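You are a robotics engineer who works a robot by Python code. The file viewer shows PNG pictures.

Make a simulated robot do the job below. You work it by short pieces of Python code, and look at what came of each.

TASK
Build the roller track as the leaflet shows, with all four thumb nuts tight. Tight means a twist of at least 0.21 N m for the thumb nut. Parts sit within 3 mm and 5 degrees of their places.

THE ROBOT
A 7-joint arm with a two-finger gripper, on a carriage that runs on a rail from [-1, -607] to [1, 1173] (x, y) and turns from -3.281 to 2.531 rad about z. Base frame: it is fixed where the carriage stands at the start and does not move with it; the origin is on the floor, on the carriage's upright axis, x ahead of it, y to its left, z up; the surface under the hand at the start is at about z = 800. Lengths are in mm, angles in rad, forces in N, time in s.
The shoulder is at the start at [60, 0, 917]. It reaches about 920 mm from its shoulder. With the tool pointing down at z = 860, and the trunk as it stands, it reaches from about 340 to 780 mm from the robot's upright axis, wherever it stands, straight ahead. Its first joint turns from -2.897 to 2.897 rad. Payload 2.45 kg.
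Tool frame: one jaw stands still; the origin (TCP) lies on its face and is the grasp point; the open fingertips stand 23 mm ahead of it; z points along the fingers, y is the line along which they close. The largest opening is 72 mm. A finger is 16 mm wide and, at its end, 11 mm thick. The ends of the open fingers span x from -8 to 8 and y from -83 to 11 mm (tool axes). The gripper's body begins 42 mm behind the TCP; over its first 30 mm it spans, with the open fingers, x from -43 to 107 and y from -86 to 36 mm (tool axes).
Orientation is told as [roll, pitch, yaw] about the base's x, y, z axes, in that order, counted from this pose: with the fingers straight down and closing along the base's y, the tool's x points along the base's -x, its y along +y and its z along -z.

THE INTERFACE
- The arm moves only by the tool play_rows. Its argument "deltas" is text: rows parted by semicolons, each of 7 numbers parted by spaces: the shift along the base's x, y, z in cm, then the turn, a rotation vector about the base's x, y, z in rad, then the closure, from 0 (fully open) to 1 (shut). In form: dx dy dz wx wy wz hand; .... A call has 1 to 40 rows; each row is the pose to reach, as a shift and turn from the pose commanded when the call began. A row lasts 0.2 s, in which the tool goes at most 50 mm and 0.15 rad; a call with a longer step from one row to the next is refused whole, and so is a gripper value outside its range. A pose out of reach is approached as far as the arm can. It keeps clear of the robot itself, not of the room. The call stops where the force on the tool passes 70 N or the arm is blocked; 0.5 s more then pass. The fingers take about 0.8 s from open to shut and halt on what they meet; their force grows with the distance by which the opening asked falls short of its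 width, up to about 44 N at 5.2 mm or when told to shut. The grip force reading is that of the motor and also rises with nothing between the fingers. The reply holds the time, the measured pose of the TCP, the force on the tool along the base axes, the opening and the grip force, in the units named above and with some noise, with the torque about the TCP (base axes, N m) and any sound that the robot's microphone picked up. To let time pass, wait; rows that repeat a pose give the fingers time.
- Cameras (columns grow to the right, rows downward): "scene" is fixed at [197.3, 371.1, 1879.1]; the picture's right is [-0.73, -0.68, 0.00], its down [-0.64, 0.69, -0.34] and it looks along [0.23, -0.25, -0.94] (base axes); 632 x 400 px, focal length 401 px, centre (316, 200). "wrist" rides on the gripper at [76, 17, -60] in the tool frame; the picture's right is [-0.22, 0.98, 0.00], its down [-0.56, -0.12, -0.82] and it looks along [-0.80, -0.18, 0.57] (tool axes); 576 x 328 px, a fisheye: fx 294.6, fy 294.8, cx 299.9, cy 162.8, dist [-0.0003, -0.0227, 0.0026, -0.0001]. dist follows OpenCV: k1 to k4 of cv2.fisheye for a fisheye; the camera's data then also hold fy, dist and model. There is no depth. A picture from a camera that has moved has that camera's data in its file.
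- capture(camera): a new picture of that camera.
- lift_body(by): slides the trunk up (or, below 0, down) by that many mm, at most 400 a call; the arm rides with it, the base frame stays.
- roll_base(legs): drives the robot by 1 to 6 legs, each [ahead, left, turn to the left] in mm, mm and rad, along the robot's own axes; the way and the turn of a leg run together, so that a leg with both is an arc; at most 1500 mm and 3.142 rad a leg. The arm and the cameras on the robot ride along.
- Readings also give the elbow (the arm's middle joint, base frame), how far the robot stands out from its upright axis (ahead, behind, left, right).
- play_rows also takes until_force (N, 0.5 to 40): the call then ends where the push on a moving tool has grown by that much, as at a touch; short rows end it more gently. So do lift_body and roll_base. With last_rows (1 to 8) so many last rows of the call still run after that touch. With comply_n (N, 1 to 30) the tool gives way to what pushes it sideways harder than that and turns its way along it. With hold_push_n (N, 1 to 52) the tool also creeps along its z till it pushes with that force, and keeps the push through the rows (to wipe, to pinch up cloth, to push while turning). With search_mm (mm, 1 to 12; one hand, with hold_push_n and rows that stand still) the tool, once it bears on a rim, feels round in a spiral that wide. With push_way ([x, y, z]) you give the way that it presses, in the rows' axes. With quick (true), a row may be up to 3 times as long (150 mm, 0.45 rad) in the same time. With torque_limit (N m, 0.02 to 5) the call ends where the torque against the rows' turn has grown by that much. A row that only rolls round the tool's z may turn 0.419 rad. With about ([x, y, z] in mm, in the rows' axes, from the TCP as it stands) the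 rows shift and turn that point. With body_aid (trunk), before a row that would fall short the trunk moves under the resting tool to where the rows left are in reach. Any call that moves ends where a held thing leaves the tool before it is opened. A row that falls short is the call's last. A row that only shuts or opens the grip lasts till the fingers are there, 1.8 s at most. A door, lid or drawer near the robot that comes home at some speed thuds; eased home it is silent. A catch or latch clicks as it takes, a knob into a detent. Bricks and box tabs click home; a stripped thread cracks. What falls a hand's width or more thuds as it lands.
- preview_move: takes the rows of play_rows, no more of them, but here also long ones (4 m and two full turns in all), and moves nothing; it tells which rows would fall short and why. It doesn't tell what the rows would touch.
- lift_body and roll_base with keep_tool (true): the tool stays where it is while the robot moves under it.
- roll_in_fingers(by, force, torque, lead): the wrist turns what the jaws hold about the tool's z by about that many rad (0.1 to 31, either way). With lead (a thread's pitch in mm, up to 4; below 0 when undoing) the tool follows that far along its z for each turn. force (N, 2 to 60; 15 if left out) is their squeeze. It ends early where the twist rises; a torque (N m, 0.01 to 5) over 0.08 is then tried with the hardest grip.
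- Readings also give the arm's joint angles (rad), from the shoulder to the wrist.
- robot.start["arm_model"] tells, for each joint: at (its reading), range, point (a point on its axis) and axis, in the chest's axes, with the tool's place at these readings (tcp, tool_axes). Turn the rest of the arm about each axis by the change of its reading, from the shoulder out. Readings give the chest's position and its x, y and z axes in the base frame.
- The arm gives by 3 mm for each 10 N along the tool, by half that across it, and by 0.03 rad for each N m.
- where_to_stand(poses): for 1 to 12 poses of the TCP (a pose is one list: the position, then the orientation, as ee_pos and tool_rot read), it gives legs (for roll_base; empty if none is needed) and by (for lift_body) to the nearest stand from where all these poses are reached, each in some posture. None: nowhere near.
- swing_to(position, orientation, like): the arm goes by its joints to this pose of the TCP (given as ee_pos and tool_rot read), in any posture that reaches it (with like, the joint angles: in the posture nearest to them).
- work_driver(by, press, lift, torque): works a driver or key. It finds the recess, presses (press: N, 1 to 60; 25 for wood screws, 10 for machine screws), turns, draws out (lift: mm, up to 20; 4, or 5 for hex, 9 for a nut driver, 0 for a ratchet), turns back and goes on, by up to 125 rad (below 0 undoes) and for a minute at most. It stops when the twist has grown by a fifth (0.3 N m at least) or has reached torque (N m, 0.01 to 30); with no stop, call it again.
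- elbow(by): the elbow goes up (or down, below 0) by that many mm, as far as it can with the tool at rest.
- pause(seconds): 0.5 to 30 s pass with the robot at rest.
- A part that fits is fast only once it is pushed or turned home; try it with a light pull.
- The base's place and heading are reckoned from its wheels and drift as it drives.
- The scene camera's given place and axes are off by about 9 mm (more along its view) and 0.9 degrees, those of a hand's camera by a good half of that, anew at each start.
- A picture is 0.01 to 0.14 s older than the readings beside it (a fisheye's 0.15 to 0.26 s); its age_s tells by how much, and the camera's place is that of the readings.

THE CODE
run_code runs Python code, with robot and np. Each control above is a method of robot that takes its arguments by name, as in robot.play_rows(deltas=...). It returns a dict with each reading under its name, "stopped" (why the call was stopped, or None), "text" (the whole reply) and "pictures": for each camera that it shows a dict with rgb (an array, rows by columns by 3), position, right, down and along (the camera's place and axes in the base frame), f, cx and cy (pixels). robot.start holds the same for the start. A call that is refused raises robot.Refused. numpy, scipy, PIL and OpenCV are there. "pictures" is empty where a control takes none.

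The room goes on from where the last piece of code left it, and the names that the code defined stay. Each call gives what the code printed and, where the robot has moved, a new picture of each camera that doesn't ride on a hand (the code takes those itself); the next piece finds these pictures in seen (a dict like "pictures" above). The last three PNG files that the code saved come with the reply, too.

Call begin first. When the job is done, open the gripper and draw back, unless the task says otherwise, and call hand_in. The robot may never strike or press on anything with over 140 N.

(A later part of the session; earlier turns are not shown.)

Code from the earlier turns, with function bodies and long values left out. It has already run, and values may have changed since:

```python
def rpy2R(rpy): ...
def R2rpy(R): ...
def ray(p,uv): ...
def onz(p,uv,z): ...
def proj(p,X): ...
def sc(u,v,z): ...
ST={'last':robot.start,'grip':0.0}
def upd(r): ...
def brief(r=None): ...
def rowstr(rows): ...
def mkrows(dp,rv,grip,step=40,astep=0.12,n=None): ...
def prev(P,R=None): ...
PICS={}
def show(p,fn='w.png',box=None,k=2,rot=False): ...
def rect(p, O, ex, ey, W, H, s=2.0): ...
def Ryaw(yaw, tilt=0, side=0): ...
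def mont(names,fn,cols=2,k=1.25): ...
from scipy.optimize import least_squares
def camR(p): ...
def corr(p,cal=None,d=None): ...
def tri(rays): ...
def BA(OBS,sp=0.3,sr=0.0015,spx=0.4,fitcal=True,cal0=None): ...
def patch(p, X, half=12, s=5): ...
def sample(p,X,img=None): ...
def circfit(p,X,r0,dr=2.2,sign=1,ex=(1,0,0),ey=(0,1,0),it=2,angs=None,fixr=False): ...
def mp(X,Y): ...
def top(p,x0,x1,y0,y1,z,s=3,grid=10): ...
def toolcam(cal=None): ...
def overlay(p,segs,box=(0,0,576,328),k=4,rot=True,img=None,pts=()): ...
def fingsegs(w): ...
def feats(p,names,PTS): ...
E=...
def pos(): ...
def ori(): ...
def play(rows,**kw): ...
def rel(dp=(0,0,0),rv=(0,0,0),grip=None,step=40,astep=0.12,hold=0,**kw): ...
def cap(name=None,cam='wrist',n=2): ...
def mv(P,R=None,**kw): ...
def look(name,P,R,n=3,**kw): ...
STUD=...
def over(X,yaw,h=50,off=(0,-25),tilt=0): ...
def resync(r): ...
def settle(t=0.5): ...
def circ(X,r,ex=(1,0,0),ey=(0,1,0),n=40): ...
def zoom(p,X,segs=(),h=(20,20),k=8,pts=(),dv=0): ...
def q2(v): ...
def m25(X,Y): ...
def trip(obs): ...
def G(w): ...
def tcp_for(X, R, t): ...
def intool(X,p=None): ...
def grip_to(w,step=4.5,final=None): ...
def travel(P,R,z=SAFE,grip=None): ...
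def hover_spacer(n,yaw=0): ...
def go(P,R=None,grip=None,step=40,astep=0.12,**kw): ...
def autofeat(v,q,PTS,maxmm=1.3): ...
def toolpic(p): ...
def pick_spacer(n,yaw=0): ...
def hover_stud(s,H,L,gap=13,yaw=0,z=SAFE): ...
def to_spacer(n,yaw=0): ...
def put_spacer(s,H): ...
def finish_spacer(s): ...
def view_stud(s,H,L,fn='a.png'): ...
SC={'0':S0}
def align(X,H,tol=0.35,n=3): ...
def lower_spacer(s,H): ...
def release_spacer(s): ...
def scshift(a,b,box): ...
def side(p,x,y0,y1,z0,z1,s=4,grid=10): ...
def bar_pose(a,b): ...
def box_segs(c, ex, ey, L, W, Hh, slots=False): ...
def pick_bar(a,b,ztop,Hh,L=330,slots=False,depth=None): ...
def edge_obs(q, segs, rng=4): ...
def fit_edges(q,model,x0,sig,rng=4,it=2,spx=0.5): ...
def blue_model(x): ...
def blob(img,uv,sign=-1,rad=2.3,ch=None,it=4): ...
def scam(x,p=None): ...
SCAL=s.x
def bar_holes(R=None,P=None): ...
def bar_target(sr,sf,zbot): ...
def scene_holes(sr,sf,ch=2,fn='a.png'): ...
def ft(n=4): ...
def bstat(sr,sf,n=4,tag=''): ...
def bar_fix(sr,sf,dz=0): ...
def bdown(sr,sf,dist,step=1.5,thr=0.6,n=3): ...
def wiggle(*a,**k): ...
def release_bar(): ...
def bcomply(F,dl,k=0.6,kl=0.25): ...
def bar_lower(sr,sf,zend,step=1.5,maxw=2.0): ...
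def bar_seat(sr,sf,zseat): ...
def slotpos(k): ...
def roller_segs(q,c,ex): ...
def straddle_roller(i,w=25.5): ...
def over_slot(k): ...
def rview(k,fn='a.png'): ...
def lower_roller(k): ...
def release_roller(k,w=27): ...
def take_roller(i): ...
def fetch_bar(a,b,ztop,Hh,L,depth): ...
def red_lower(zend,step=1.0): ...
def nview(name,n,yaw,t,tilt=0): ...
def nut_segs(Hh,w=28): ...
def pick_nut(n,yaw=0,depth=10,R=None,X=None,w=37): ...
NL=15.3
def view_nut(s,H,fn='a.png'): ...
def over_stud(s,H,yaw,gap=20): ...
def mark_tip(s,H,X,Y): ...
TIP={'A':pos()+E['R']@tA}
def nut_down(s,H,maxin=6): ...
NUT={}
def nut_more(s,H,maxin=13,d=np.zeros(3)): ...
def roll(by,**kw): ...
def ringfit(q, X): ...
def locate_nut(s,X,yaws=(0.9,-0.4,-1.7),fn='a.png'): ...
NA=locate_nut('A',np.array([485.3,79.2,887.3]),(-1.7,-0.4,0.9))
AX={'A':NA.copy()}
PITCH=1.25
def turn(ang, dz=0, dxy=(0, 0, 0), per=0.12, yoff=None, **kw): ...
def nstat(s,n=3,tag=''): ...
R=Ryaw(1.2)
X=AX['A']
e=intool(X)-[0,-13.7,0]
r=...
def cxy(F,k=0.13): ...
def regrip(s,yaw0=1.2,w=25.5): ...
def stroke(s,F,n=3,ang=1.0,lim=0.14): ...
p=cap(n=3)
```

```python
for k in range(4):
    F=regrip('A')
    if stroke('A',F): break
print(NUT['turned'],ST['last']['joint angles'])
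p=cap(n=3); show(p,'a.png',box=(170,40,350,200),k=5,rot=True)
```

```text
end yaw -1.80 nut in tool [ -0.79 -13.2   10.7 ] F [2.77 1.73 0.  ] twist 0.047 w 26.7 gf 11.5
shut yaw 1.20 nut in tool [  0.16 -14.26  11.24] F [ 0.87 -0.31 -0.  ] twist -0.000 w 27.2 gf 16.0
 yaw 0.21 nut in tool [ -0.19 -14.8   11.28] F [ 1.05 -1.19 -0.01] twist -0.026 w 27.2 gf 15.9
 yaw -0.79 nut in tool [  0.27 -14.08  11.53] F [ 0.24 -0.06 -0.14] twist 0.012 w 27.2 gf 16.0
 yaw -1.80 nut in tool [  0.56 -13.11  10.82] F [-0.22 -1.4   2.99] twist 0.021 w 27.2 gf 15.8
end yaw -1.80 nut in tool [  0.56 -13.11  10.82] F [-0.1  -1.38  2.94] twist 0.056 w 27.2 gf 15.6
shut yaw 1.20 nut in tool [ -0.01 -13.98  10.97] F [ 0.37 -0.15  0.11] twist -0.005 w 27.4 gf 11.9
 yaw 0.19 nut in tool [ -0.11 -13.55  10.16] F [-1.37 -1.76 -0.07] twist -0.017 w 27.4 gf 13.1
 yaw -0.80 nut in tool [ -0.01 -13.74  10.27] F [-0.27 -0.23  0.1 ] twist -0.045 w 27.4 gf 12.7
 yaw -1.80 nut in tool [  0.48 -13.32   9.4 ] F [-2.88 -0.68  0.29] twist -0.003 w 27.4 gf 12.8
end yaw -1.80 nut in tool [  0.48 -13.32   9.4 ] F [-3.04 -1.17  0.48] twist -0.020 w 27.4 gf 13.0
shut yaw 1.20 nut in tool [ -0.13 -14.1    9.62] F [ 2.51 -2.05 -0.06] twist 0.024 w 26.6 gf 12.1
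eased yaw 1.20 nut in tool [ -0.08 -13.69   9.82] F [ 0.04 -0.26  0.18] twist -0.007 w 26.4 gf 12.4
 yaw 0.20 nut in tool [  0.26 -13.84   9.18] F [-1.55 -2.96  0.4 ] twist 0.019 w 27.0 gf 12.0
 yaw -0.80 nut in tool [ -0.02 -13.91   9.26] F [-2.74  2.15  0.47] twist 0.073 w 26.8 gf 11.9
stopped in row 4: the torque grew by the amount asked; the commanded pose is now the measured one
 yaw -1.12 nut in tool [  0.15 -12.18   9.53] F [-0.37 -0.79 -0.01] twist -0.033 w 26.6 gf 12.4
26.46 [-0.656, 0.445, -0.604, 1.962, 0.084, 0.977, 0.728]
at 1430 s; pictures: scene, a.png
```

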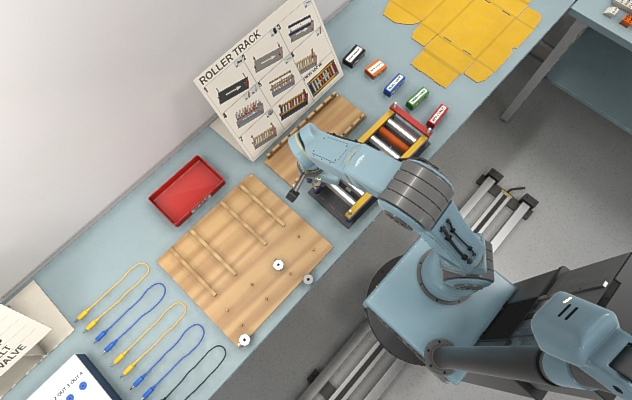

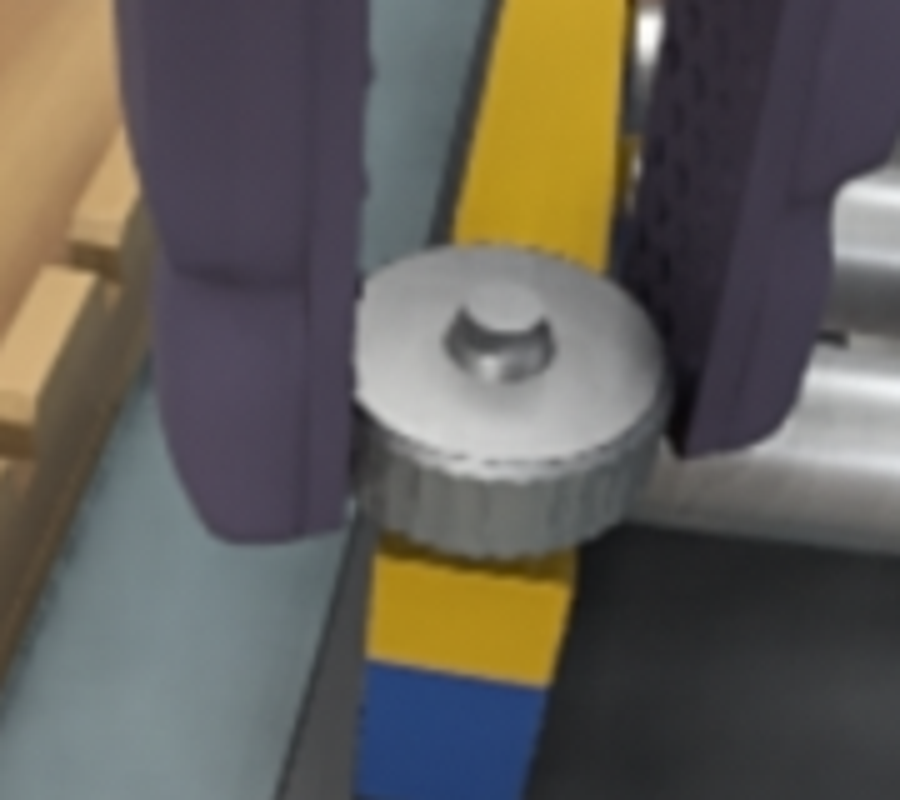

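```python
def hardgrip(s,yaw0=0.5):
    F=regrip(s,yaw0); grip_to(0,30); NUT['y']=-13.3
    for i in range(3):
        F,tz=nstat(s,3,'hard')
        if np.hypot(F[0],F[1])<1.8: break
        rel(cxy(F))
    return F
def tighten(s,F,goal=0.32,step=0.05,nmax=20):
    tot=0
    for i in range(nmax):
        turn(step,-PITCH/6.283*step,cxy(F)*0.7,per=0.025); tot+=step
        F,tz=nstat(s,5,'+%.2f'%tot)
        if tz>goal: return True
        if tz>goal-0.08: step=min(step,0.03)
    return False
F=hardgrip('A'); print(tighten('A',F,nmax=8))
```

```text
end yaw -1.12 nut in tool [  0.15 -12.18   9.53] F [ 0.12 -0.52 -0.12] twist -0.042 w 26.6 gf 12.8
shut yaw 0.50 nut in tool [  0.33 -14.21   9.23] F [ 1.31 -2.29 -0.16] twist -0.006 w 26.8 gf 7.7
eased yaw 0.50 nut in tool [  0.47 -13.77   9.26] F [ 1.41 -2.54  0.07] twist -0.025 w 26.8 gf 7.4
hard yaw 0.50 nut in tool [  0.47 -13.77   9.26] F [ 2.44 -2.71  0.02] twist 0.000 w 26.1 gf 40.7
hard yaw 0.50 nut in tool [  0.63 -13.31   9.26] F [ 0.27 -0.26 -0.02] twist -0.007 w 26.1 gf 41.4
+0.05 yaw 0.45 nut in tool [  0.61 -13.28   9.19] F [-1.97 -1.97  0.1 ] twist 0.054 w 26.1 gf 41.3
+0.10 yaw 0.40 nut in tool [  0.14 -13.35   8.83] F [-1.32 -2.1   0.17] twist 0.054 w 26.1 gf 41.1
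+0.15 yaw 0.35 nut in tool [  0.16 -13.26   8.6 ] F [-1.58 -2.01 -0.06] twist 0.072 w 26.1 gf 40.9
+0.20 yaw 0.30 nut in tool [  0.27 -13.12   8.65] F [1.59 0.59 0.03] twist 0.040 w 26.1 gf 40.8
+0.25 yaw 0.26 nut in tool [  0.34 -13.08   8.57] F [ 1.    0.46 -3.26] twist 0.057 w 26.1 gf 40.9
+0.30 yaw 0.21 nut in tool [  0.33 -13.09   8.33] F [ 1.    0.41 -3.03] twist 0.055 w 26.1 gf 41.0
+0.35 yaw 0.16 nut in tool [  0.47 -12.78   8.57] F [ 1.06 -0.07 -3.02] twist 0.055 w 26.1 gf 41.2
+0.40 yaw 0.10 nut in tool [  0.55 -12.93   8.83] F [ 0.55 -0.28 -3.23] twist 0.088 w 26.1 gf 41.0
False
at 1471 s; pictures: scene
```

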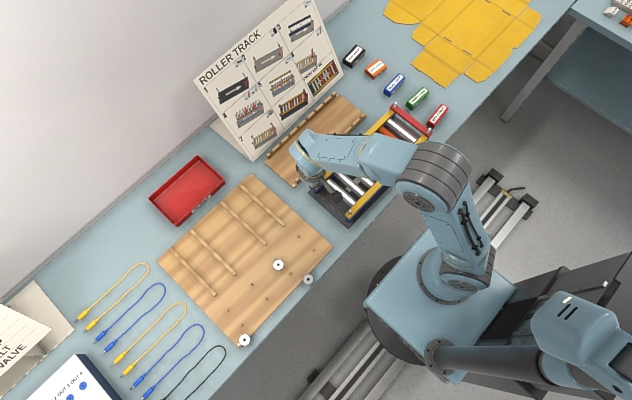

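```python
def tighten(s,F,goal=0.32,step=0.08,nmax=20):
    tot=0
    for i in range(nmax):
        turn(step,-PITCH/6.283*step+np.clip(F[2]*0.1,-0.3,0.3)*(abs(F[2])>1.5),cxy(F)*0.6,per=0.03); tot+=step
        F,tz=nstat(s,5,'+%.2f'%tot)
        if tz>goal: return True
        if tz>goal-0.08: step=min(step,0.05)
        if R2rpy(E['R'])[2]<-1.9: break
    return False
F,tz=nstat('A'); print(tighten('A',F,nmax=14))
```

```text
yaw 0.10 nut in tool [  0.55 -12.93   8.83] F [ 0.74 -0.3  -3.11] twist 0.062 w 26.1 gf 40.8
+0.08 yaw 0.03 nut in tool [  0.63 -13.33   8.67] F [0.91 0.12 0.  ] twist 0.081 w 26.1 gf 41.0
+0.16 yaw -0.06 nut in tool [  0.5  -13.01   8.49] F [ 0.97 -0.63  0.  ] twist 0.080 w 26.1 gf 41.2
+0.24 yaw -0.13 nut in tool [  0.49 -12.86   8.84] F [ 1.66 -0.43  0.02] twist 0.090 w 26.1 gf 41.0
+0.32 yaw -0.22 nut in tool [  0.5  -13.14   8.73] F [ 0.9  -0.12  0.04] twist 0.081 w 26.1 gf 40.9
+0.40 yaw -0.29 nut in tool [  0.38 -13.39   8.66] F [ 0.21 -0.24  0.01] twist 0.087 w 26.1 gf 41.0
+0.48 yaw -0.37 nut in tool [  0.47 -13.26   8.65] F [-0.17 -0.43  0.12] twist 0.109 w 26.1 gf 41.2
+0.56 yaw -0.46 nut in tool [  0.11 -12.92   8.73] F [ 0.74 -0.54  0.23] twist 0.103 w 26.1 gf 41.2
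+0.64 yaw -0.53 nut in tool [  0.45 -13.09   8.79] F [-0.01 -0.3   0.05] twist 0.097 w 26.1 gf 41.3
+0.72 yaw -0.61 nut in tool [  0.14 -13.02   8.92] F [ 0.74 -0.57  0.01] twist 0.099 w 26.1 gf 41.5
+0.80 yaw -0.69 nut in tool [  0.43 -13.05   9.03] F [ 1.52 -1.64  0.21] twist 0.106 w 26.1 gf 41.0
+0.88 yaw -0.77 nut in tool [  0.3  -12.9    8.63] F [-1.68  1.58  0.12] twist 0.098 w 26.1 gf 41.6
+0.96 yaw -0.86 nut in tool [  0.15 -13.12   8.63] F [-2.07  1.23 -0.03] twist 0.107 w 26.1 gf 41.3
+1.04 yaw -0.93 nut in tool [  0.08 -13.01   8.57] F [ 0.87 -1.95 -0.08] twist 0.097 w 26.1 gf 40.9
+1.12 yaw -1.01 nut in tool [ -0.1  -12.88   8.52] F [ 0.03 -0.99  0.01] twist 0.134 w 26.1 gf 41.1
False
at 1520 s; pictures: scene
```

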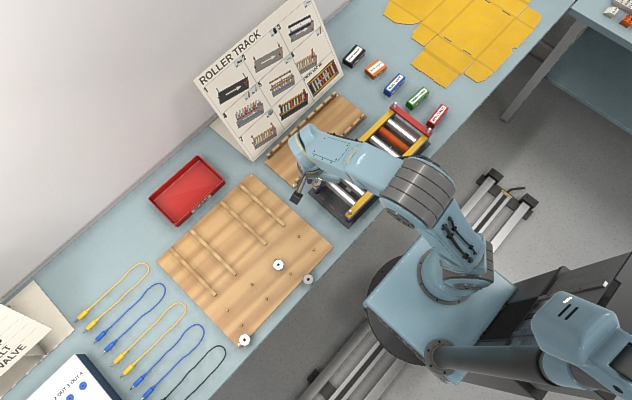

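```python
def tighten(s,F,goal=0.30,step=0.2,nmax=20,last=0.0):
    tot=0; prev_=last
    for i in range(nmax):
        if R2rpy(E['R'])[2]-step<-1.9:
            F=hardgrip(s,1.2)
        r=turn(step,-PITCH/6.283*step+np.clip(F[2]*0.1,-0.3,0.3)*(abs(F[2])>1.5),cxy(F)*0.6,per=0.04); tot+=step
        F,tz=nstat(s,4,'+%.2f'%tot)
        if tz>goal: return True
        if i>0 and tz-prev_>0.05 and tz>0.14: step=min(step,0.08)
        prev_=tz
    return False
F,tz=nstat('A'); print(tighten('A',F,nmax=14,step=0.15,last=0.12))
```

```text
yaw -1.01 nut in tool [ -0.1  -12.88   8.52] F [-0.01 -1.02  0.03] twist 0.120 w 26.1 gf 41.2
+0.15 yaw -1.16 nut in tool [  0.24 -12.6    8.44] F [-0.36 -0.75 -0.11] twist 0.108 w 26.1 gf 41.0
+0.30 yaw -1.31 nut in tool [  0.45 -12.55   8.35] F [-0.21 -1.39 -0.1 ] twist 0.113 w 26.1 gf 41.1
+0.45 yaw -1.46 nut in tool [  0.67 -12.83   8.44] F [-2.66  1.35 -0.04] twist 0.159 w 26.1 gf 41.3
+0.60 yaw -1.61 nut in tool [  0.77 -12.52   8.69] F [-0.69 -1.17  0.02] twist 0.159 w 26.5 gf 41.7
+0.75 yaw -1.75 nut in tool [  1.2 -13.    8.3] F [-0.64  0.14  0.03] twist 0.458 w 26.5 gf 42.9
True
at 1537 s; pictures: scene
```

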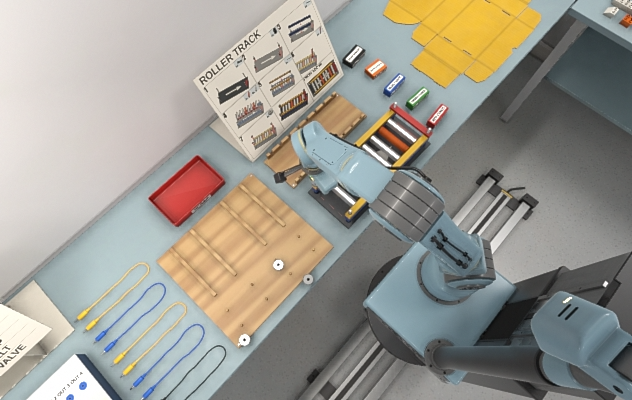

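```python
KNOWN=('time_s','ee_pos','tool_rot','force:','torque:','gripper_width','grip_force','joint angles','elbow','trunk travel','robot x','stands out','chest','mean force','joints allow','stopped')
_play=play; _settle=settle
def odd(r):
    for l in r['text'].split('\n'):
        if l.strip() and not l.startswith(KNOWN): print('   !!',l)
    return r
def play(rows,**kw): return odd(_play(rows,**kw))
def settle(t=0.5): return odd(_settle(t))
nstat('A',8)
def leave_nut(s):
    grip_to(36,40); rel(E['R']@np.array([0,3.5,0])); settle(); p=cap('tight'+s,n=3); show(p,'c.png',box=(170,40,350,200),k=4,rot=True)
    r=rel((0,0,30),step=8,until_force=5); assert not r['stopped']; rel((0,0,25)); settle()
leave_nut('A')
H,t=pick_nut('N2'); SC['6']=cap(cam='scene',n=4)
q=scam(SCAL,SC['6'])
for n in 'BCD':
    uv,a,e=blob(SC['6']['rgb'],proj(q,STUD[n]),sign=1,ch=2); print(n,onz(q,uv,STUD[n][2])-STUD[n],round(a),round(e))
```

```text
yaw -1.75 nut in tool [  1.2 -13.    8.3] F [-0.52 -0.47  0.05] twist 0.358 w 26.5 gf 42.9
aligned [  0.09 -15.96  35.88] [  0.  -15.5   0. ]
N2 seen [-0.39 -0.1   0.  ] 4.239964128757378 0.0667085080015971
nut in tool [ -0.15 -15.75  13.04]
w 26.7 42.7 [-0.05, 0.14, 0.0]
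t 1559.0 pos [413.6, 324.8, 861.4] rot [-0.003, -0.002, -0.002] F [-0.9, -0.5, -0.6] T [0.0, -0.01, 0.0] w 26.7 gf 43.0 stop None
   > mean force: [-0.83, 0.03, -0.08]
in tool [  0.09 -13.51  13.04] 4.198841177253023 0.056356962445004356
B [-2.81  0.19  0.  ] 161 13
C [-0.69  1.1   0.  ] 102 11
D [-1.04  0.45  0.  ] 166 22
at 1559 s; pictures: scene, c.png, b.png
```

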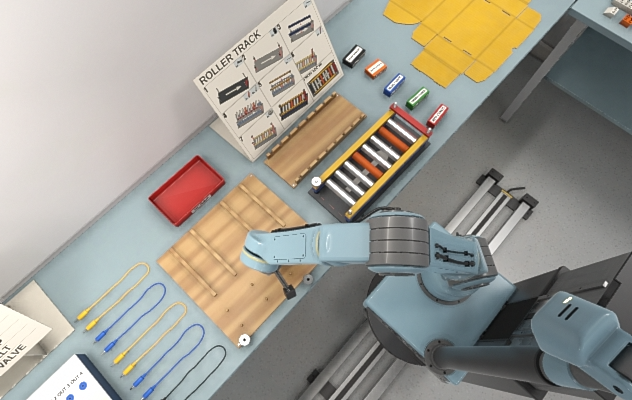

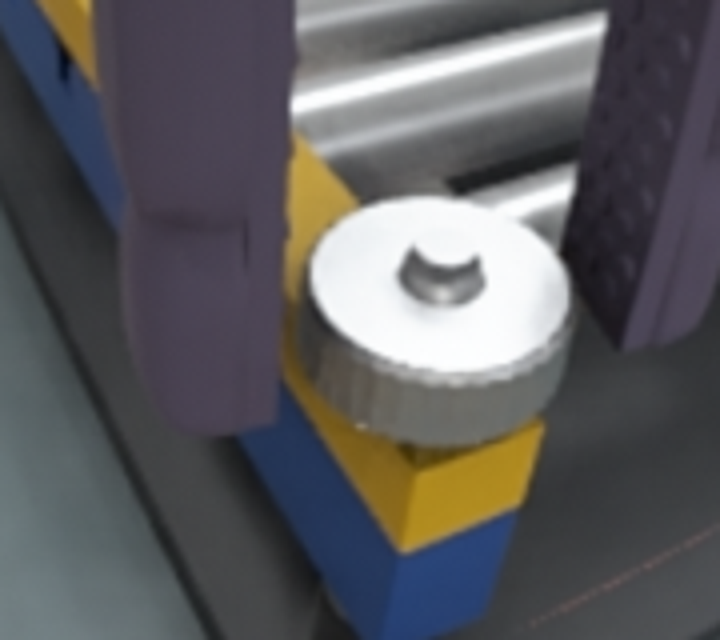

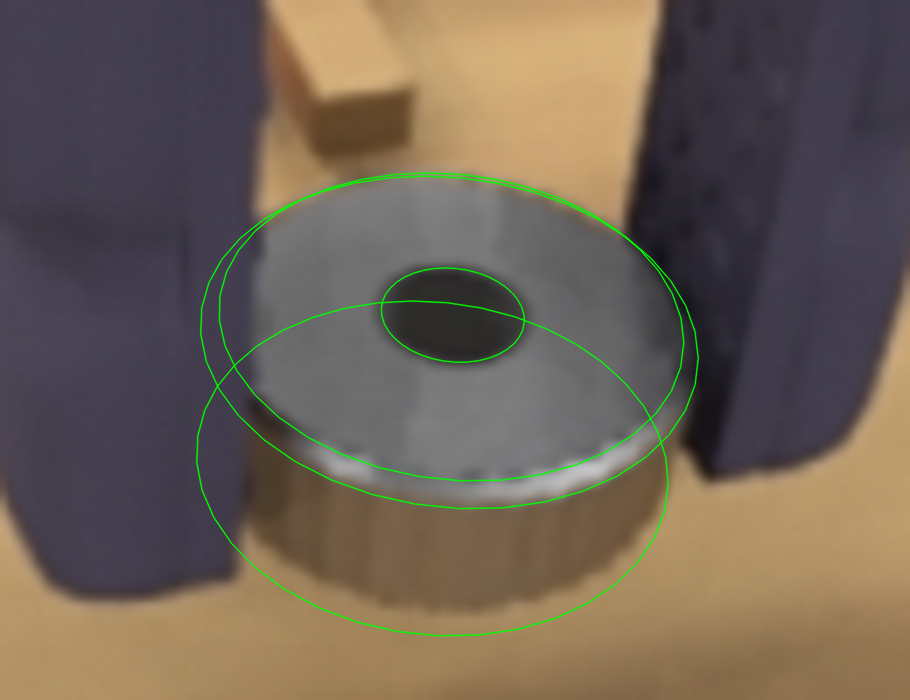

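```python
STUD0={k:v.copy() for k,v in STUD.items()}
STUD['A']=np.array([485.9,79.2,887.4]); STUD['B']=STUD0['B']+[-2.85,0.77,-0.3]; STUD['C']=STUD0['C']+[-0.7,1.3,0]; STUD['D']=STUD0['D']+[-0.4,0.25,0]
H=np.array([0.1,-13.5,13.0])
over_stud('B',H,1.2,gap=17); print(ST['last']['joint angles'],ST['last']['elbow'])
```

```text
aligned [  0.09 -13.28  45.9 ] [  0.1 -13.5  13. ]
stud in tool [  0.09 -13.28  45.9 ] H [  0.1 -13.5  13. ]
[-0.562, 0.033, -0.274, 2.346, -0.223, 0.892, -1.154] [106.9, 18.6, 1324.1]
at 1565 s; pictures: scene, a.png
```

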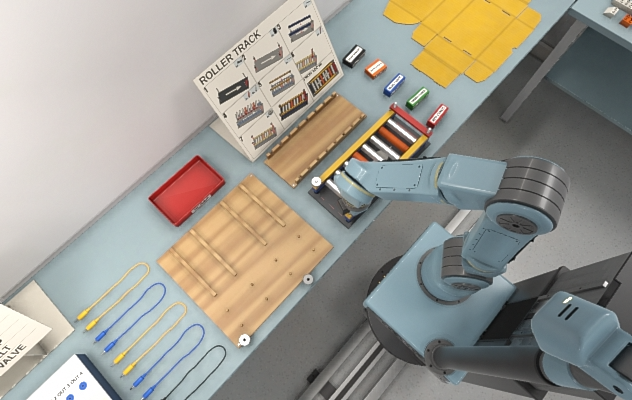

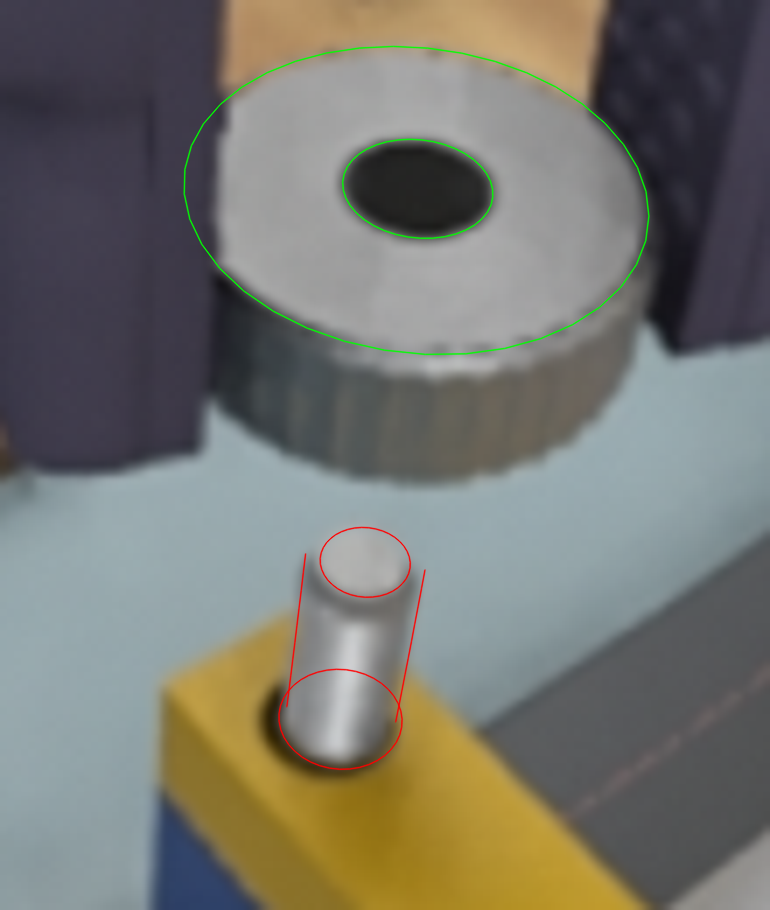

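```python
def nut_on(s,H):
    X=TIP[s]; e=intool(X)-H; gap=e[2]-NL; e[2]=0
    rel(E['R']@e+[0,0,-(gap-2.0)],step=8); settle(); align(X,H,0.3,2); NUT['F0'],NUT['T0']=ft(6)
    d=np.zeros(3)
    for i in range(24):
        depth=NL-(intool(X)-H)[2]
        rel(d+[0,0,-(1.6 if 2<depth<10.5 else 0.8)]); F,T=ft(2); F=F-NUT['F0']; e=intool(X)-H; depth=NL-e[2]
        print('in %.1f'%depth,e[:2],'F',F)
        d=np.clip(F*0.25,-0.5,0.5)*(np.abs(F)>0.7)*[1,1,0]
        if F[2]>2.5 or depth>16: break
    assert 11<depth<16
    AX[s]=X.copy(); NUT['y']=H[1]; NUT['turned']=0
    return F
def start_stroke(s,F,n=6,ang=0.5,push=3):
    for i in range(n):
        r=turn(ang,-PITCH/6.283*ang+np.clip((F[2]-push)*0.15,-0.5,0.4),cxy(F),torque_limit=0.16); NUT['turned']+=ang
        if r['stopped']: print(r['stopped'])
        F,tz=nstat(s,2)
        if r['stopped'] or abs(tz)>0.1: return True
    return False
TIP['B']=pos()+E['R']@mark_tip('B',H,361,561); print(TIP['B']-STUD['B'])
F=nut_on('B',H); print(start_stroke('B',F))
p=cap(n=3); show(p,'a.png',box=(170,40,350,200),k=5,rot=True)
```

```text
[ 0.02  0.08 -0.  ]
aligned [  0.01 -13.51  30.09] [  0.1 -13.5  13. ]
in -0.7 [-0.07 -0.14] F [ 0.06 -0.04 -0.05]
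in 0.1 [-0.04 -0.2 ] F [0.15 0.07 0.09]
in 0.8 [0.   0.11] F [ 0.32 -0.8   1.31]
in 1.5 [-0.36 -0.  ] F [-0.12 -1.01  0.17]
in 2.4 [-0.35  0.23] F [ 0.17 -0.29  0.19]
in 4.2 [-0.63  0.21] F [ 0.18 -0.41  0.31]
in 5.4 [-0.94 -0.02] F [ 0.34 -0.   -0.08]
in 7.0 [-1.02 -0.06] F [ 0.04 -0.09  0.18]
in 8.8 [-0.93  0.08] F [-0.05 -0.2  -0.18]
in 10.3 [-1.04  0.14] F [ 0.36 -0.16  0.15]
in 12.1 [-0.87  0.14] F [-0.   -0.06 -0.04]
in 12.7 [-0.76  0.13] F [0.1  0.23 0.09]
in 13.5 [-1.    0.26] F [ 0.33 -0.69 -1.09]
in 14.0 [-1.13  0.3 ] F [ 1.59 -2.69  2.34]
in 14.4 [-1.44  0.67] F [-0.36 -0.53  3.36]
 yaw 0.70 nut in tool [ -0.22 -12.14  14.29] F [-0.25 -0.48  5.91] twist 0.023 w 26.7 gf 43.6
 yaw 0.20 nut in tool [ -0.27 -12.26  14.46] F [-1.76 -0.02  3.41] twist 0.030 w 26.7 gf 42.9
 yaw -0.30 nut in tool [ -0.32 -12.17  14.42] F [-1.32 -1.08  3.62] twist 0.054 w 26.7 gf 43.1
 yaw -0.81 nut in tool [  0.17 -12.4   13.66] F [-2.52  2.87  3.63] twist 0.063 w 26.7 gf 42.9
 yaw -1.31 nut in tool [  0.46 -12.56  14.55] F [1.18 1.41 3.29] twist 0.061 w 26.3 gf 43.4
 yaw -1.81 nut in tool [  0.87 -13.31  14.1 ] F [ 0.13 -0.01  4.07] twist 0.032 w 26.7 gf 43.1
False
at 1605 s; pictures: scene, a.png
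```

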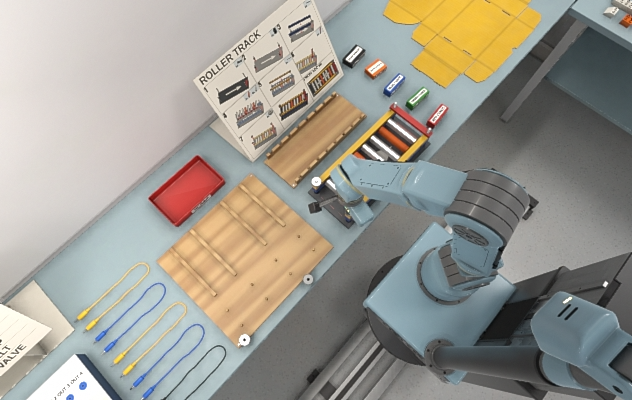

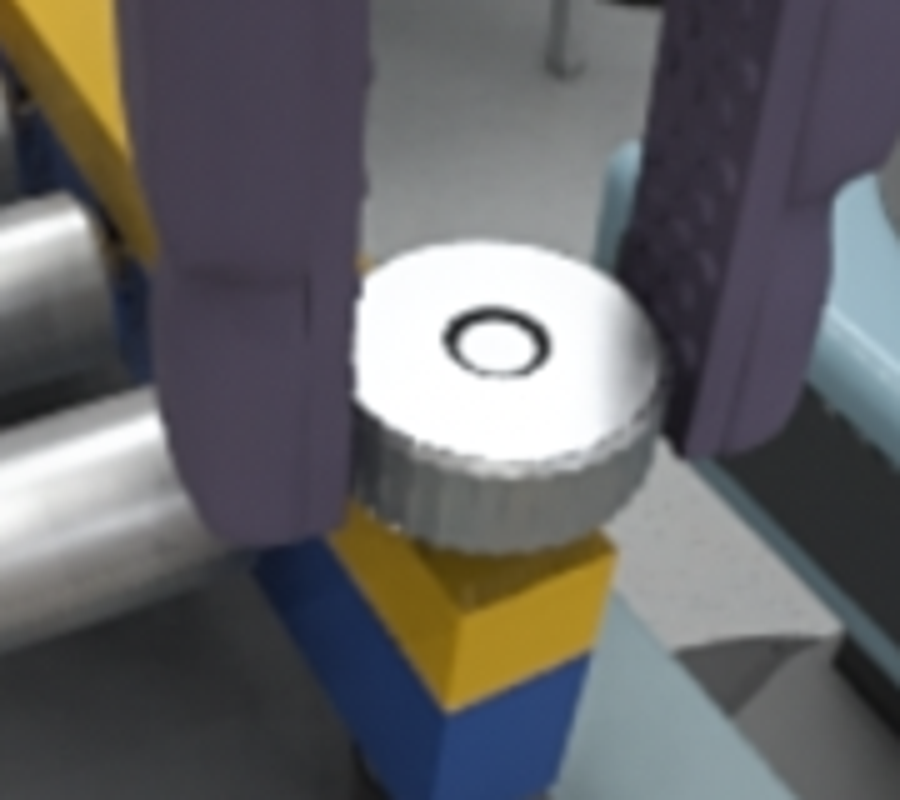

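```python
AX['B']=AX['B']+[-0.1,-1.2,0]
def run_down(s,kmax=9):
    NUT['y']=-13.8
    for k in range(kmax):
        F=regrip(s)
        if k==0:
            rel((0,0,-0.6)); F,_=nstat(s,2,'push'); 
            if start_stroke(s,F,3,1.0,2): break
        elif stroke(s,F): break
    print('turned',NUT['turned'])
    p=cap(n=3); show(p,'a.png',box=(170,40,350,200),k=5,rot=True)
run_down('B')
```

```text
end yaw -1.81 nut in tool [ -0.32 -13.13  14.1 ] F [ 0.21 -0.24  4.36] twist 0.024 w 26.7 gf 42.7
shut yaw 1.20 nut in tool [  0.15 -13.99  13.41] F [-1.78  2.62  0.3 ] twist -0.008 w 26.5 gf 12.5
eased yaw 1.20 nut in tool [  0.37 -14.12  13.12] F [-0.03  0.27  0.29] twist -0.002 w 26.8 gf 12.1
push yaw 1.20 nut in tool [  0.35 -13.99  12.57] F [-0.42  0.11  0.53] twist -0.008 w 26.8 gf 11.7
 yaw 0.20 nut in tool [ -0.75 -13.77  13.22] F [-1.93 -2.89  3.78] twist 0.021 w 26.8 gf 12.1
 yaw -0.80 nut in tool [ -0.53 -13.47  12.78] F [-1.76  1.11  3.57] twist 0.045 w 26.8 gf 12.4
 yaw -1.80 nut in tool [ -0.79 -13.47  12.1 ] F [-2.15  2.04  0.86] twist 0.017 w 26.8 gf 11.7
end yaw -1.80 nut in tool [ -0.79 -13.47  12.1 ] F [-1.83  1.85  1.1 ] twist 0.016 w 26.8 gf 12.0
shut yaw 1.20 nut in tool [ -0.62 -14.27  12.25] F [ 1.13 -0.42  0.59] twist 0.011 w 26.7 gf 15.0
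 yaw 0.20 nut in tool [ -1.39 -13.44  11.9 ] F [-2.87  2.45  1.1 ] twist 0.029 w 26.7 gf 14.8
 yaw -0.80 nut in tool [ -1.2  -13.65  12.39] F [-1.77  5.8   0.51] twist 0.046 w 26.7 gf 14.9
 yaw -1.80 nut in tool [ -1.66 -13.04  11.2 ] F [3.54 3.95 0.4 ] twist 0.026 w 26.7 gf 14.3
end yaw -1.80 nut in tool [ -1.66 -13.04  11.2 ] F [3.7  4.12 0.96] twist 0.054 w 26.7 gf 14.1
shut yaw 1.20 nut in tool [ -0.1  -14.16  12.03] F [0.28 0.21 0.85] twist 0.028 w 26.9 gf 12.8
 yaw 0.20 nut in tool [ -0.35 -14.45  11.58] F [-0.39  0.52  0.18] twist 0.005 w 26.9 gf 12.7
 yaw -0.80 nut in tool [ -0.63 -13.94  11.63] F [-2.51  2.98  0.46] twist 0.035 w 26.9 gf 12.7
 yaw -1.80 nut in tool [ -0.39 -12.97  11.12] F [-0.62  2.59  0.43] twist -0.005 w 26.9 gf 12.7
end yaw -1.80 nut in tool [ -0.39 -12.97  11.12] F [-0.43  2.88  0.43] twist -0.006 w 26.9 gf 12.5
shut yaw 1.20 nut in tool [ -0.1  -13.93  11.1 ] F [-2.16  1.93  0.38] twist -0.022 w 27.0 gf 12.5
eased yaw 1.20 nut in tool [  0.28 -14.02  11.08] F [-0.7   0.21  0.63] twist 0.027 w 27.0 gf 12.9
 yaw 0.20 nut in tool [ -0.28 -14.3   11.14] F [-3.69  0.07  0.62] twist 0.051 w 27.0 gf 12.9
 yaw -0.80 nut in tool [ -0.52 -14.28  10.46] F [-0.03 -0.09  0.2 ] twist -0.014 w 27.0 gf 10.9
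 yaw -1.80 nut in tool [  0.39 -13.73  10.4 ] F [-0.44 -1.52  0.53] twist -0.010 w 27.0 gf 11.9
end yaw -1.80 nut in tool [  0.39 -13.73  10.4 ] F [-0.35 -1.82  0.47] twist 0.001 w 27.0 gf 10.8
shut yaw 1.20 nut in tool [  0.14 -14.17  10.43] F [ 0.59 -0.02  0.71] twist 0.029 w 26.7 gf 11.4
 yaw 0.20 nut in tool [ -0.42 -14.44   9.91] F [-2.26  1.14  0.41] twist -0.011 w 26.7 gf 11.6
 yaw -0.80 nut in tool [ -1.15 -14.06  10.26] F [0.17 0.58 0.56] twist -0.024 w 26.7 gf 11.7
 yaw -1.80 nut in tool [ -0.89 -13.4    9.63] F [ 0.09 -0.01  0.44] twist -0.028 w 26.7 gf 11.0
end yaw -1.80 nut in tool [ -0.89 -13.4    9.63] F [0.22 0.16 0.69] twist 0.010 w 26.7 gf 11.5
shut yaw 1.20 nut in tool [  0.23 -14.31  10.48] F [ 1.46 -0.77  0.3 ] twist 0.014 w 26.9 gf 15.0
 yaw 0.20 nut in tool [ -0.27 -14.5    9.91] F [ 1.08 -2.12  0.5 ] twist -0.002 w 26.9 gf 15.7
 yaw -0.80 nut in tool [ -0.08 -13.91   9.53] F [0.01 0.26 0.29] twist -0.031 w 26.9 gf 15.4
 yaw -1.80 nut in tool [ -0.04 -14.1    9.64] F [ 0.15 -0.37  0.79] twist -0.013 w 26.9 gf 15.5
end yaw -1.80 nut in tool [ -0.04 -14.1    9.64] F [-0.01 -0.46  0.6 ] twist -0.019 w 26.9 gf 15.6
shut yaw 1.20 nut in tool [ -0.15 -14.16   9.3 ] F [0.08 0.11 0.71] twist 0.030 w 26.7 gf 15.0
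 yaw 0.20 nut in tool [ -0.54 -14.08   9.16] F [-2.09  0.7   0.68] twist -0.007 w 26.7 gf 14.9
 yaw -0.80 nut in tool [  0.04 -13.84   8.91] F [-0.32  0.33  0.49] twist 0.003 w 26.7 gf 15.3
 yaw -1.80 nut in tool [ -0.24 -14.02   8.4 ] F [-0.9   1.28  0.52] twist -0.029 w 26.7 gf 14.9
end yaw -1.80 nut in tool [ -0.24 -14.02   8.4 ] F [-0.91  1.73  0.33] twist -0.003 w 26.7 gf 14.3
shut yaw 1.20 nut in tool [  0.1  -13.6    8.92] F [-1.72  2.94  0.69] twist 0.007 w 26.7 gf 11.8
eased yaw 1.20 nut in tool [  0.3  -13.59   8.64] F [-2.4  -1.55  0.68] twist 0.044 w 26.7 gf 11.9
 yaw 0.20 nut in tool [ -0.87 -13.43   8.64] F [-1.84  1.56  0.56] twist 0.047 w 26.7 gf 11.6
stopped in row 9: the torque grew by the amount asked; the commanded pose is now the measured one
 yaw -0.73 nut in tool [ -0.2  -13.2    7.99] F [ 0.92 -0.45  0.61] twist -0.047 w 26.9 gf 11.8
turned 26.0
at 1773 s; pictures: scene, a.png
```

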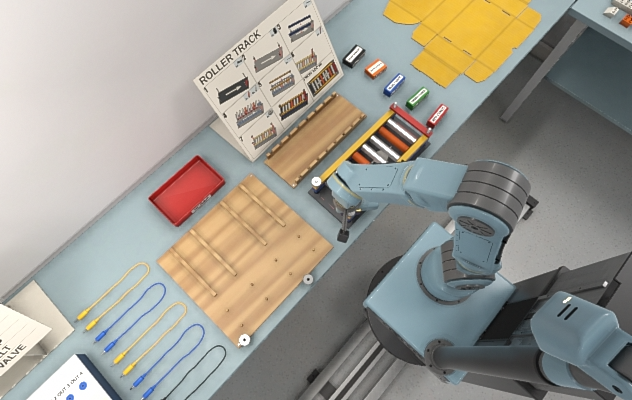

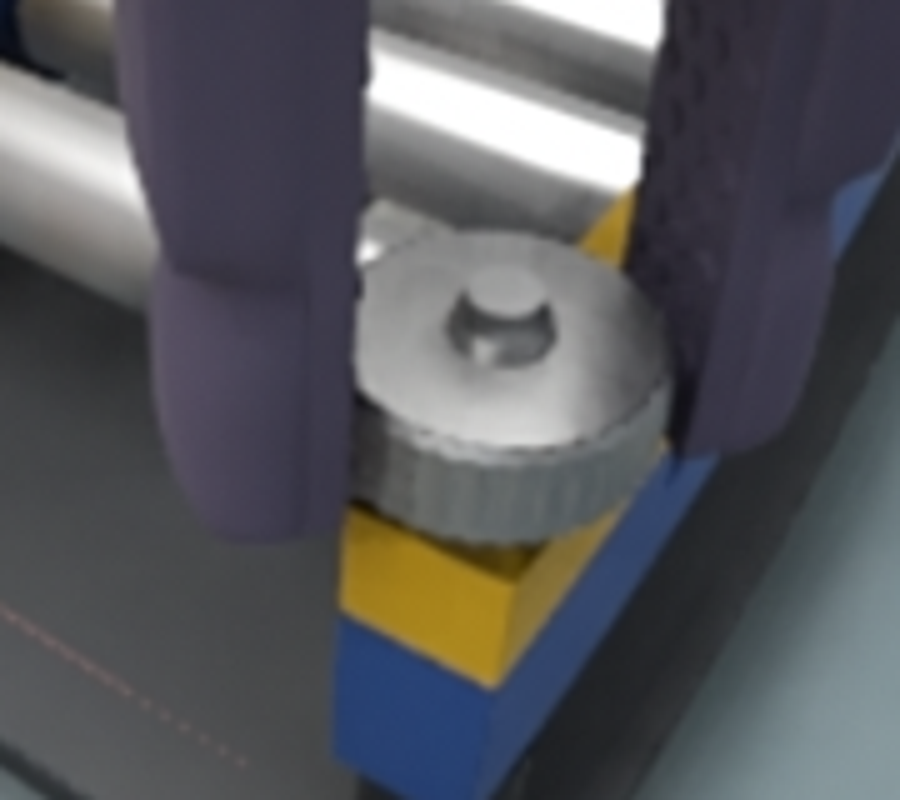

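```python
def tighten2(s,F,goal=0.30,nmax=45):
    tot=0; step=0.15; hi=0
    for i in range(nmax):
        if R2rpy(E['R'])[2]-step<-1.9: F=hardgrip(s,0.6)
        r=turn(step,-PITCH/6.283*step+np.clip(F[2]*0.1,-0.3,0.3)*(abs(F[2])>1.5),cxy(F)*0.6,per=0.04); tot+=step
        F,tz=nstat(s,4,'+%.2f'%tot)
        if tz>goal: return True
        if tz>0.105 or tot>1.2: step=0.07
        if tz>0.22: step=0.04
    return False
F=hardgrip('B',1.2); ok=tighten2('B',F); print(ok); nstat('B',8)
```

```text
end yaw -0.73 nut in tool [ -0.2  -13.2    7.99] F [ 1.29 -1.37  0.71] twist -0.039 w 26.9 gf 11.7
shut yaw 1.20 nut in tool [  0.44 -14.27   7.94] F [ 4.86 -0.85  0.42] twist 0.048 w 27.2 gf 16.1
eased yaw 1.20 nut in tool [  0.57 -13.75   7.91] F [ 2.35 -2.87  0.51] twist 0.092 w 27.2 gf 15.4
hard yaw 1.20 nut in tool [  0.57 -13.75   7.91] F [ 3.1  -2.78  0.43] twist 0.069 w 26.7 gf 42.5
hard yaw 1.20 nut in tool [  0.41 -13.39   7.87] F [ 0.46 -0.22  0.63] twist 0.027 w 26.3 gf 41.1
+0.15 yaw 1.05 nut in tool [  0.3  -13.43   7.94] F [ 0.6  -2.72  0.3 ] twist 0.107 w 26.7 gf 41.8
+0.22 yaw 0.98 nut in tool [  0.65 -13.37   7.91] F [0.5  0.65 0.45] twist 0.088 w 26.3 gf 41.9
+0.29 yaw 0.91 nut in tool [  0.82 -13.8    7.78] F [ 3.56 -0.92  0.65] twist 0.092 w 26.9 gf 41.5
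+0.36 yaw 0.84 nut in tool [  0.98 -13.68   8.27] F [1.33 1.26 0.7 ] twist 0.087 w 26.3 gf 41.9
+0.43 yaw 0.77 nut in tool [  0.87 -13.58   8.18] F [ 0.94 -0.05  0.6 ] twist 0.103 w 26.3 gf 41.5
+0.50 yaw 0.70 nut in tool [  0.99 -13.67   7.88] F [0.78 0.29 0.51] twist 0.101 w 26.3 gf 41.6
+0.57 yaw 0.63 nut in tool [  0.81 -13.63   8.16] F [1.69 0.96 0.71] twist 0.093 w 26.3 gf 41.8
+0.64 yaw 0.56 nut in tool [  0.58 -13.85   8.19] F [ 2.97 -2.98  0.55] twist 0.117 w 26.9 gf 41.9
+0.71 yaw 0.49 nut in tool [  0.62 -13.55   8.07] F [ 0.3  -0.23  0.74] twist 0.102 w 26.4 gf 41.7
+0.78 yaw 0.42 nut in tool [  0.64 -13.63   7.62] F [0.47 0.06 0.78] twist 0.111 w 26.4 gf 41.6
+0.85 yaw 0.35 nut in tool [  0.74 -13.56   7.76] F [-0.16 -2.04  0.43] twist 0.093 w 26.7 gf 41.5
+0.92 yaw 0.28 nut in tool [  0.57 -13.51   7.86] F [ 0.89 -0.3   0.63] twist 0.119 w 26.3 gf 41.9
+0.99 yaw 0.21 nut in tool [  0.6  -13.43   8.13] F [ 0.99 -0.44  0.59] twist 0.118 w 26.6 gf 41.5
+1.06 yaw 0.14 nut in tool [  0.61 -13.37   8.24] F [-0.51 -2.55  0.4 ] twist 0.136 w 26.7 gf 41.4
+1.13 yaw 0.08 nut in tool [  0.65 -13.35   8.57] F [ 0.59 -0.39  0.51] twist 0.127 w 26.1 gf 41.5
+1.20 yaw 0.01 nut in tool [  0.63 -13.49   8.45] F [ 2.05 -0.07  0.43] twist 0.132 w 26.1 gf 41.7
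+1.27 yaw -0.06 nut in tool [  0.4  -13.43   8.21] F [ 0.95 -0.18  0.6 ] twist 0.139 w 26.1 gf 41.6
+1.34 yaw -0.14 nut in tool [  0.13 -13.88   8.  ] F [ 0.8  -0.54  0.74] twist 0.143 w 26.1 gf 41.5
+1.41 yaw -0.20 nut in tool [  0.14 -13.75   8.08] F [ 0.81 -0.61  0.37] twist 0.145 w 26.4 gf 42.1
+1.48 yaw -0.28 nut in tool [  0.28 -14.05   7.95] F [-0.75 -2.85  0.89] twist 0.161 w 26.8 gf 41.9
+1.55 yaw -0.35 nut in tool [  0.37 -13.72   8.34] F [ 0.1  -0.37  0.29] twist 0.136 w 26.8 gf 41.6
+1.62 yaw -0.41 nut in tool [  0.43 -14.03   8.23] F [ 0.8  -0.3   0.44] twist 0.153 w 26.8 gf 42.6
+1.69 yaw -0.48 nut in tool [  0.43 -13.85   8.29] F [-2.36 -1.19  0.3 ] twist 0.147 w 26.8 gf 42.9
+1.76 yaw -0.56 nut in tool [  0.14 -13.65   8.15] F [0.6  0.65 0.5 ] twist 0.150 w 26.8 gf 42.2
+1.83 yaw -0.63 nut in tool [  0.42 -13.58   7.94] F [ 0.25 -0.3   0.45] twist 0.139 w 26.5 gf 41.1
+1.90 yaw -0.70 nut in tool [  0.23 -13.41   7.95] F [-2.87 -1.19  0.62] twist 0.108 w 26.5 gf 40.3
+1.97 yaw -0.77 nut in tool [  0.22 -13.34   7.91] F [-1.01  0.74  0.49] twist 0.121 w 26.0 gf 39.8
+2.04 yaw -0.83 nut in tool [  0.33 -13.67   8.24] F [-1.17  1.26  0.45] twist 0.172 w 26.0 gf 39.8
+2.11 yaw -0.90 nut in tool [  0.32 -13.79   8.32] F [ 1.3  -1.41  0.49] twist 0.179 w 26.0 gf 39.6
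+2.18 yaw -0.98 nut in tool [  0.27 -13.68   8.36] F [-1.2   0.83  0.41] twist 0.165 w 26.0 gf 40.5
+2.25 yaw -1.04 nut in tool [  0.53 -13.64   8.23] F [ 0.61 -0.92  0.66] twist 0.537 w 26.2 gf 40.6
True
 yaw -1.04 nut in tool [  0.53 -13.64   8.23] F [ 0.64 -1.03  0.51] twist 0.463 w 26.2 gf 41.1
at 1878 s; pictures: scene
```

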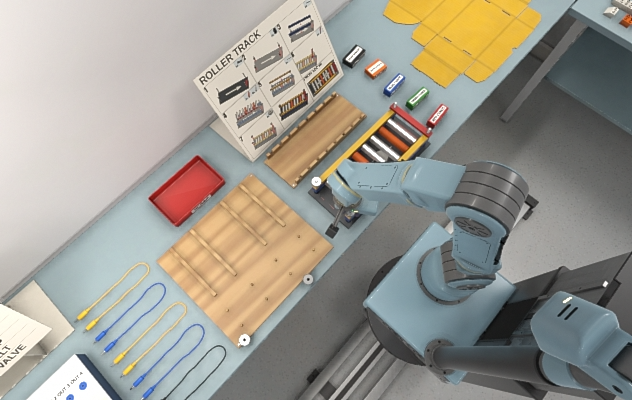

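```python
leave_nut('B')
H,t=pick_nut('N4'); SC['7']=cap(cam='scene',n=4)
q=scam(SCAL,SC['7'])
for n in 'CD':
    uv,a,e=blob(SC['7']['rgb'],proj(q,STUD[n]),sign=1,ch=2); print(n,onz(q,uv,STUD[n][2])-STUD[n],round(a),round(e))
def refineH(H,t):
    # slide along the line of sight to the best agreement with the jaw width and the grasp pose
    o=toolcam()['position']; d=(H-o)/(H-o)[2]; w=ST['last']['gripper_width']
    s=least_squares(lambda s:[((H+d*s[0])[1]+w/2+0.15)/0.3,((H+d*s[0])[0]-t[0])/0.6,s[0]/0.6],[0.]).x[0]
    return H+d*s
H=refineH(H,t); print(H)
over_stud('C',H,0.6,gap=17); print(ST['last']['joint angles'],ST['last']['elbow'])
```

```text
aligned [  0.1  -15.62  37.29] [  0.  -15.5   0. ]
N4 seen [-0.16  0.17  0.  ] 4.21760530635506 0.05993378646707601
nut in tool [ -0.38 -15.77  12.79]
w 25.9 42.5 [-0.06, -0.04, -0.07]
t 1892.7 pos [343.3, 517.3, 860.2] rot [-0.002, -0.002, -0.007] F [0.3, 0.2, 0.1] T [0.0, 0.0, 0.0] w 25.9 gf 42.9 stop None
   > mean force: [-0.09, -0.17, -0.46]
in tool [ -0.06 -13.25  12.79] 4.1804945254720485 0.06372396470417446
C [-0.1  -0.23  0.  ] 108 12
D [-0.67  0.23  0.  ] 169 22
[ -0.08 -13.26  12.8 ]
aligned [  0.01 -13.38  46.04] [ -0.08 -13.26  12.8 ]
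stud in tool [  0.01 -13.38  46.04] H [ -0.08 -13.26  12.8 ]
[0.201, 0.408, -0.428, 1.798, -0.115, 1.147, -1.621] [244.6, -54.6, 1274.3]
at 1899 s; pictures: scene, c.png, b.png, a.png
```

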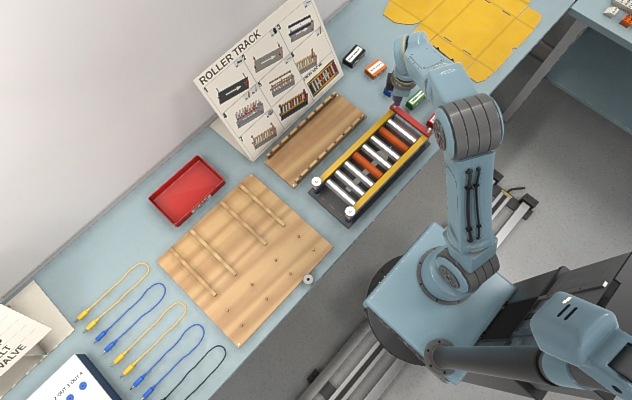

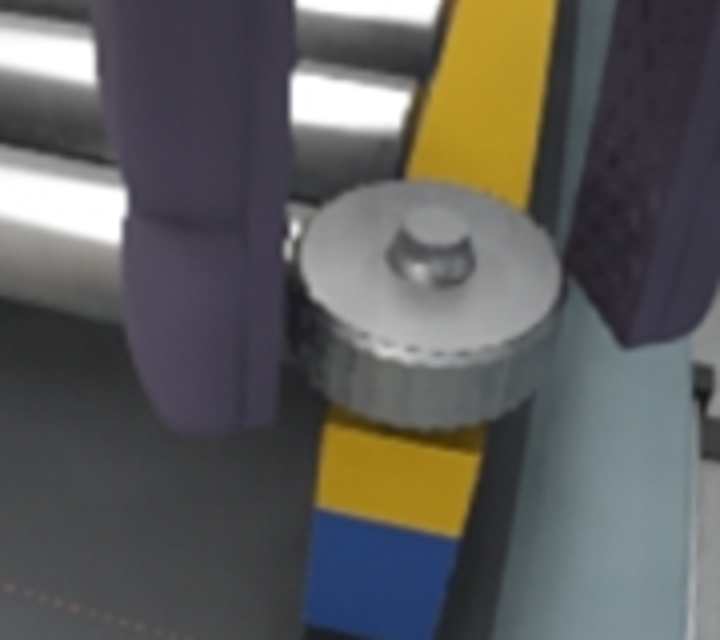

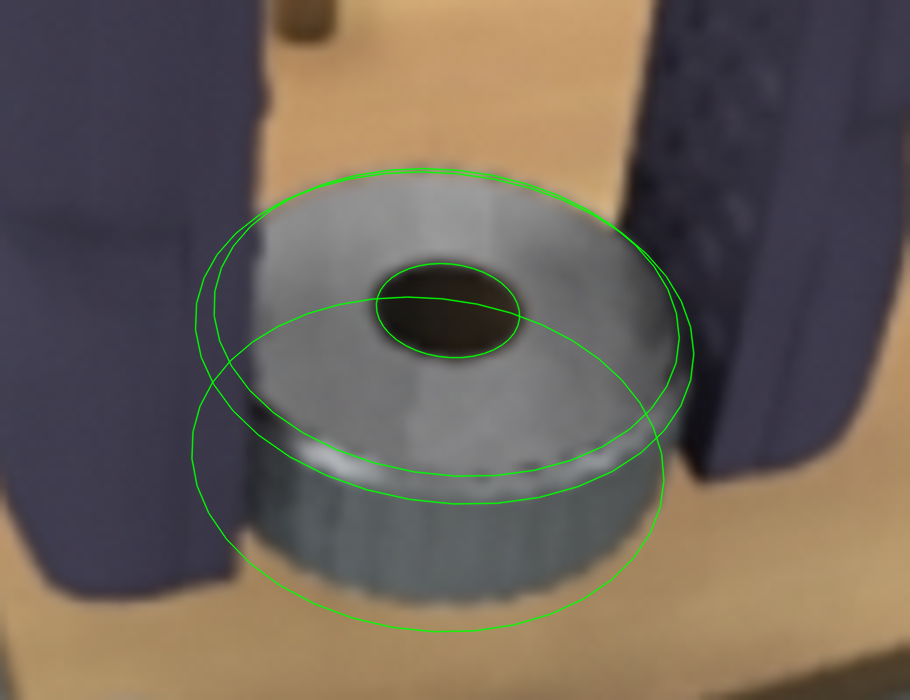

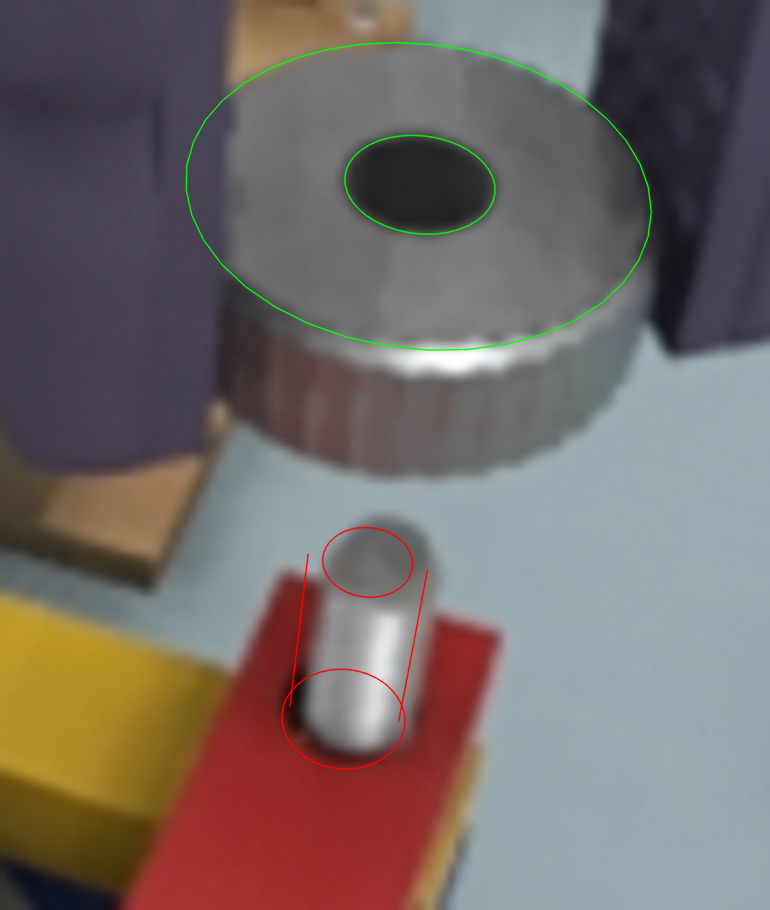

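```python
TIP['C']=pos()+E['R']@mark_tip('C',H,383,552); print(TIP['C']-STUD['C'])
e=intool(TIP['C'])-H; e[2]=0; rel(E['R']@e); settle(); view_nut('C',H); print(intool(TIP['C']))
```

```text
[ 1.14 -0.62  0.  ]
stud in tool [  0.23 -12.    45.86] H [ -0.08 -13.26  12.8 ]
[ -0.36 -13.15  45.86]
at 1900 s; pictures: scene, a.png
```

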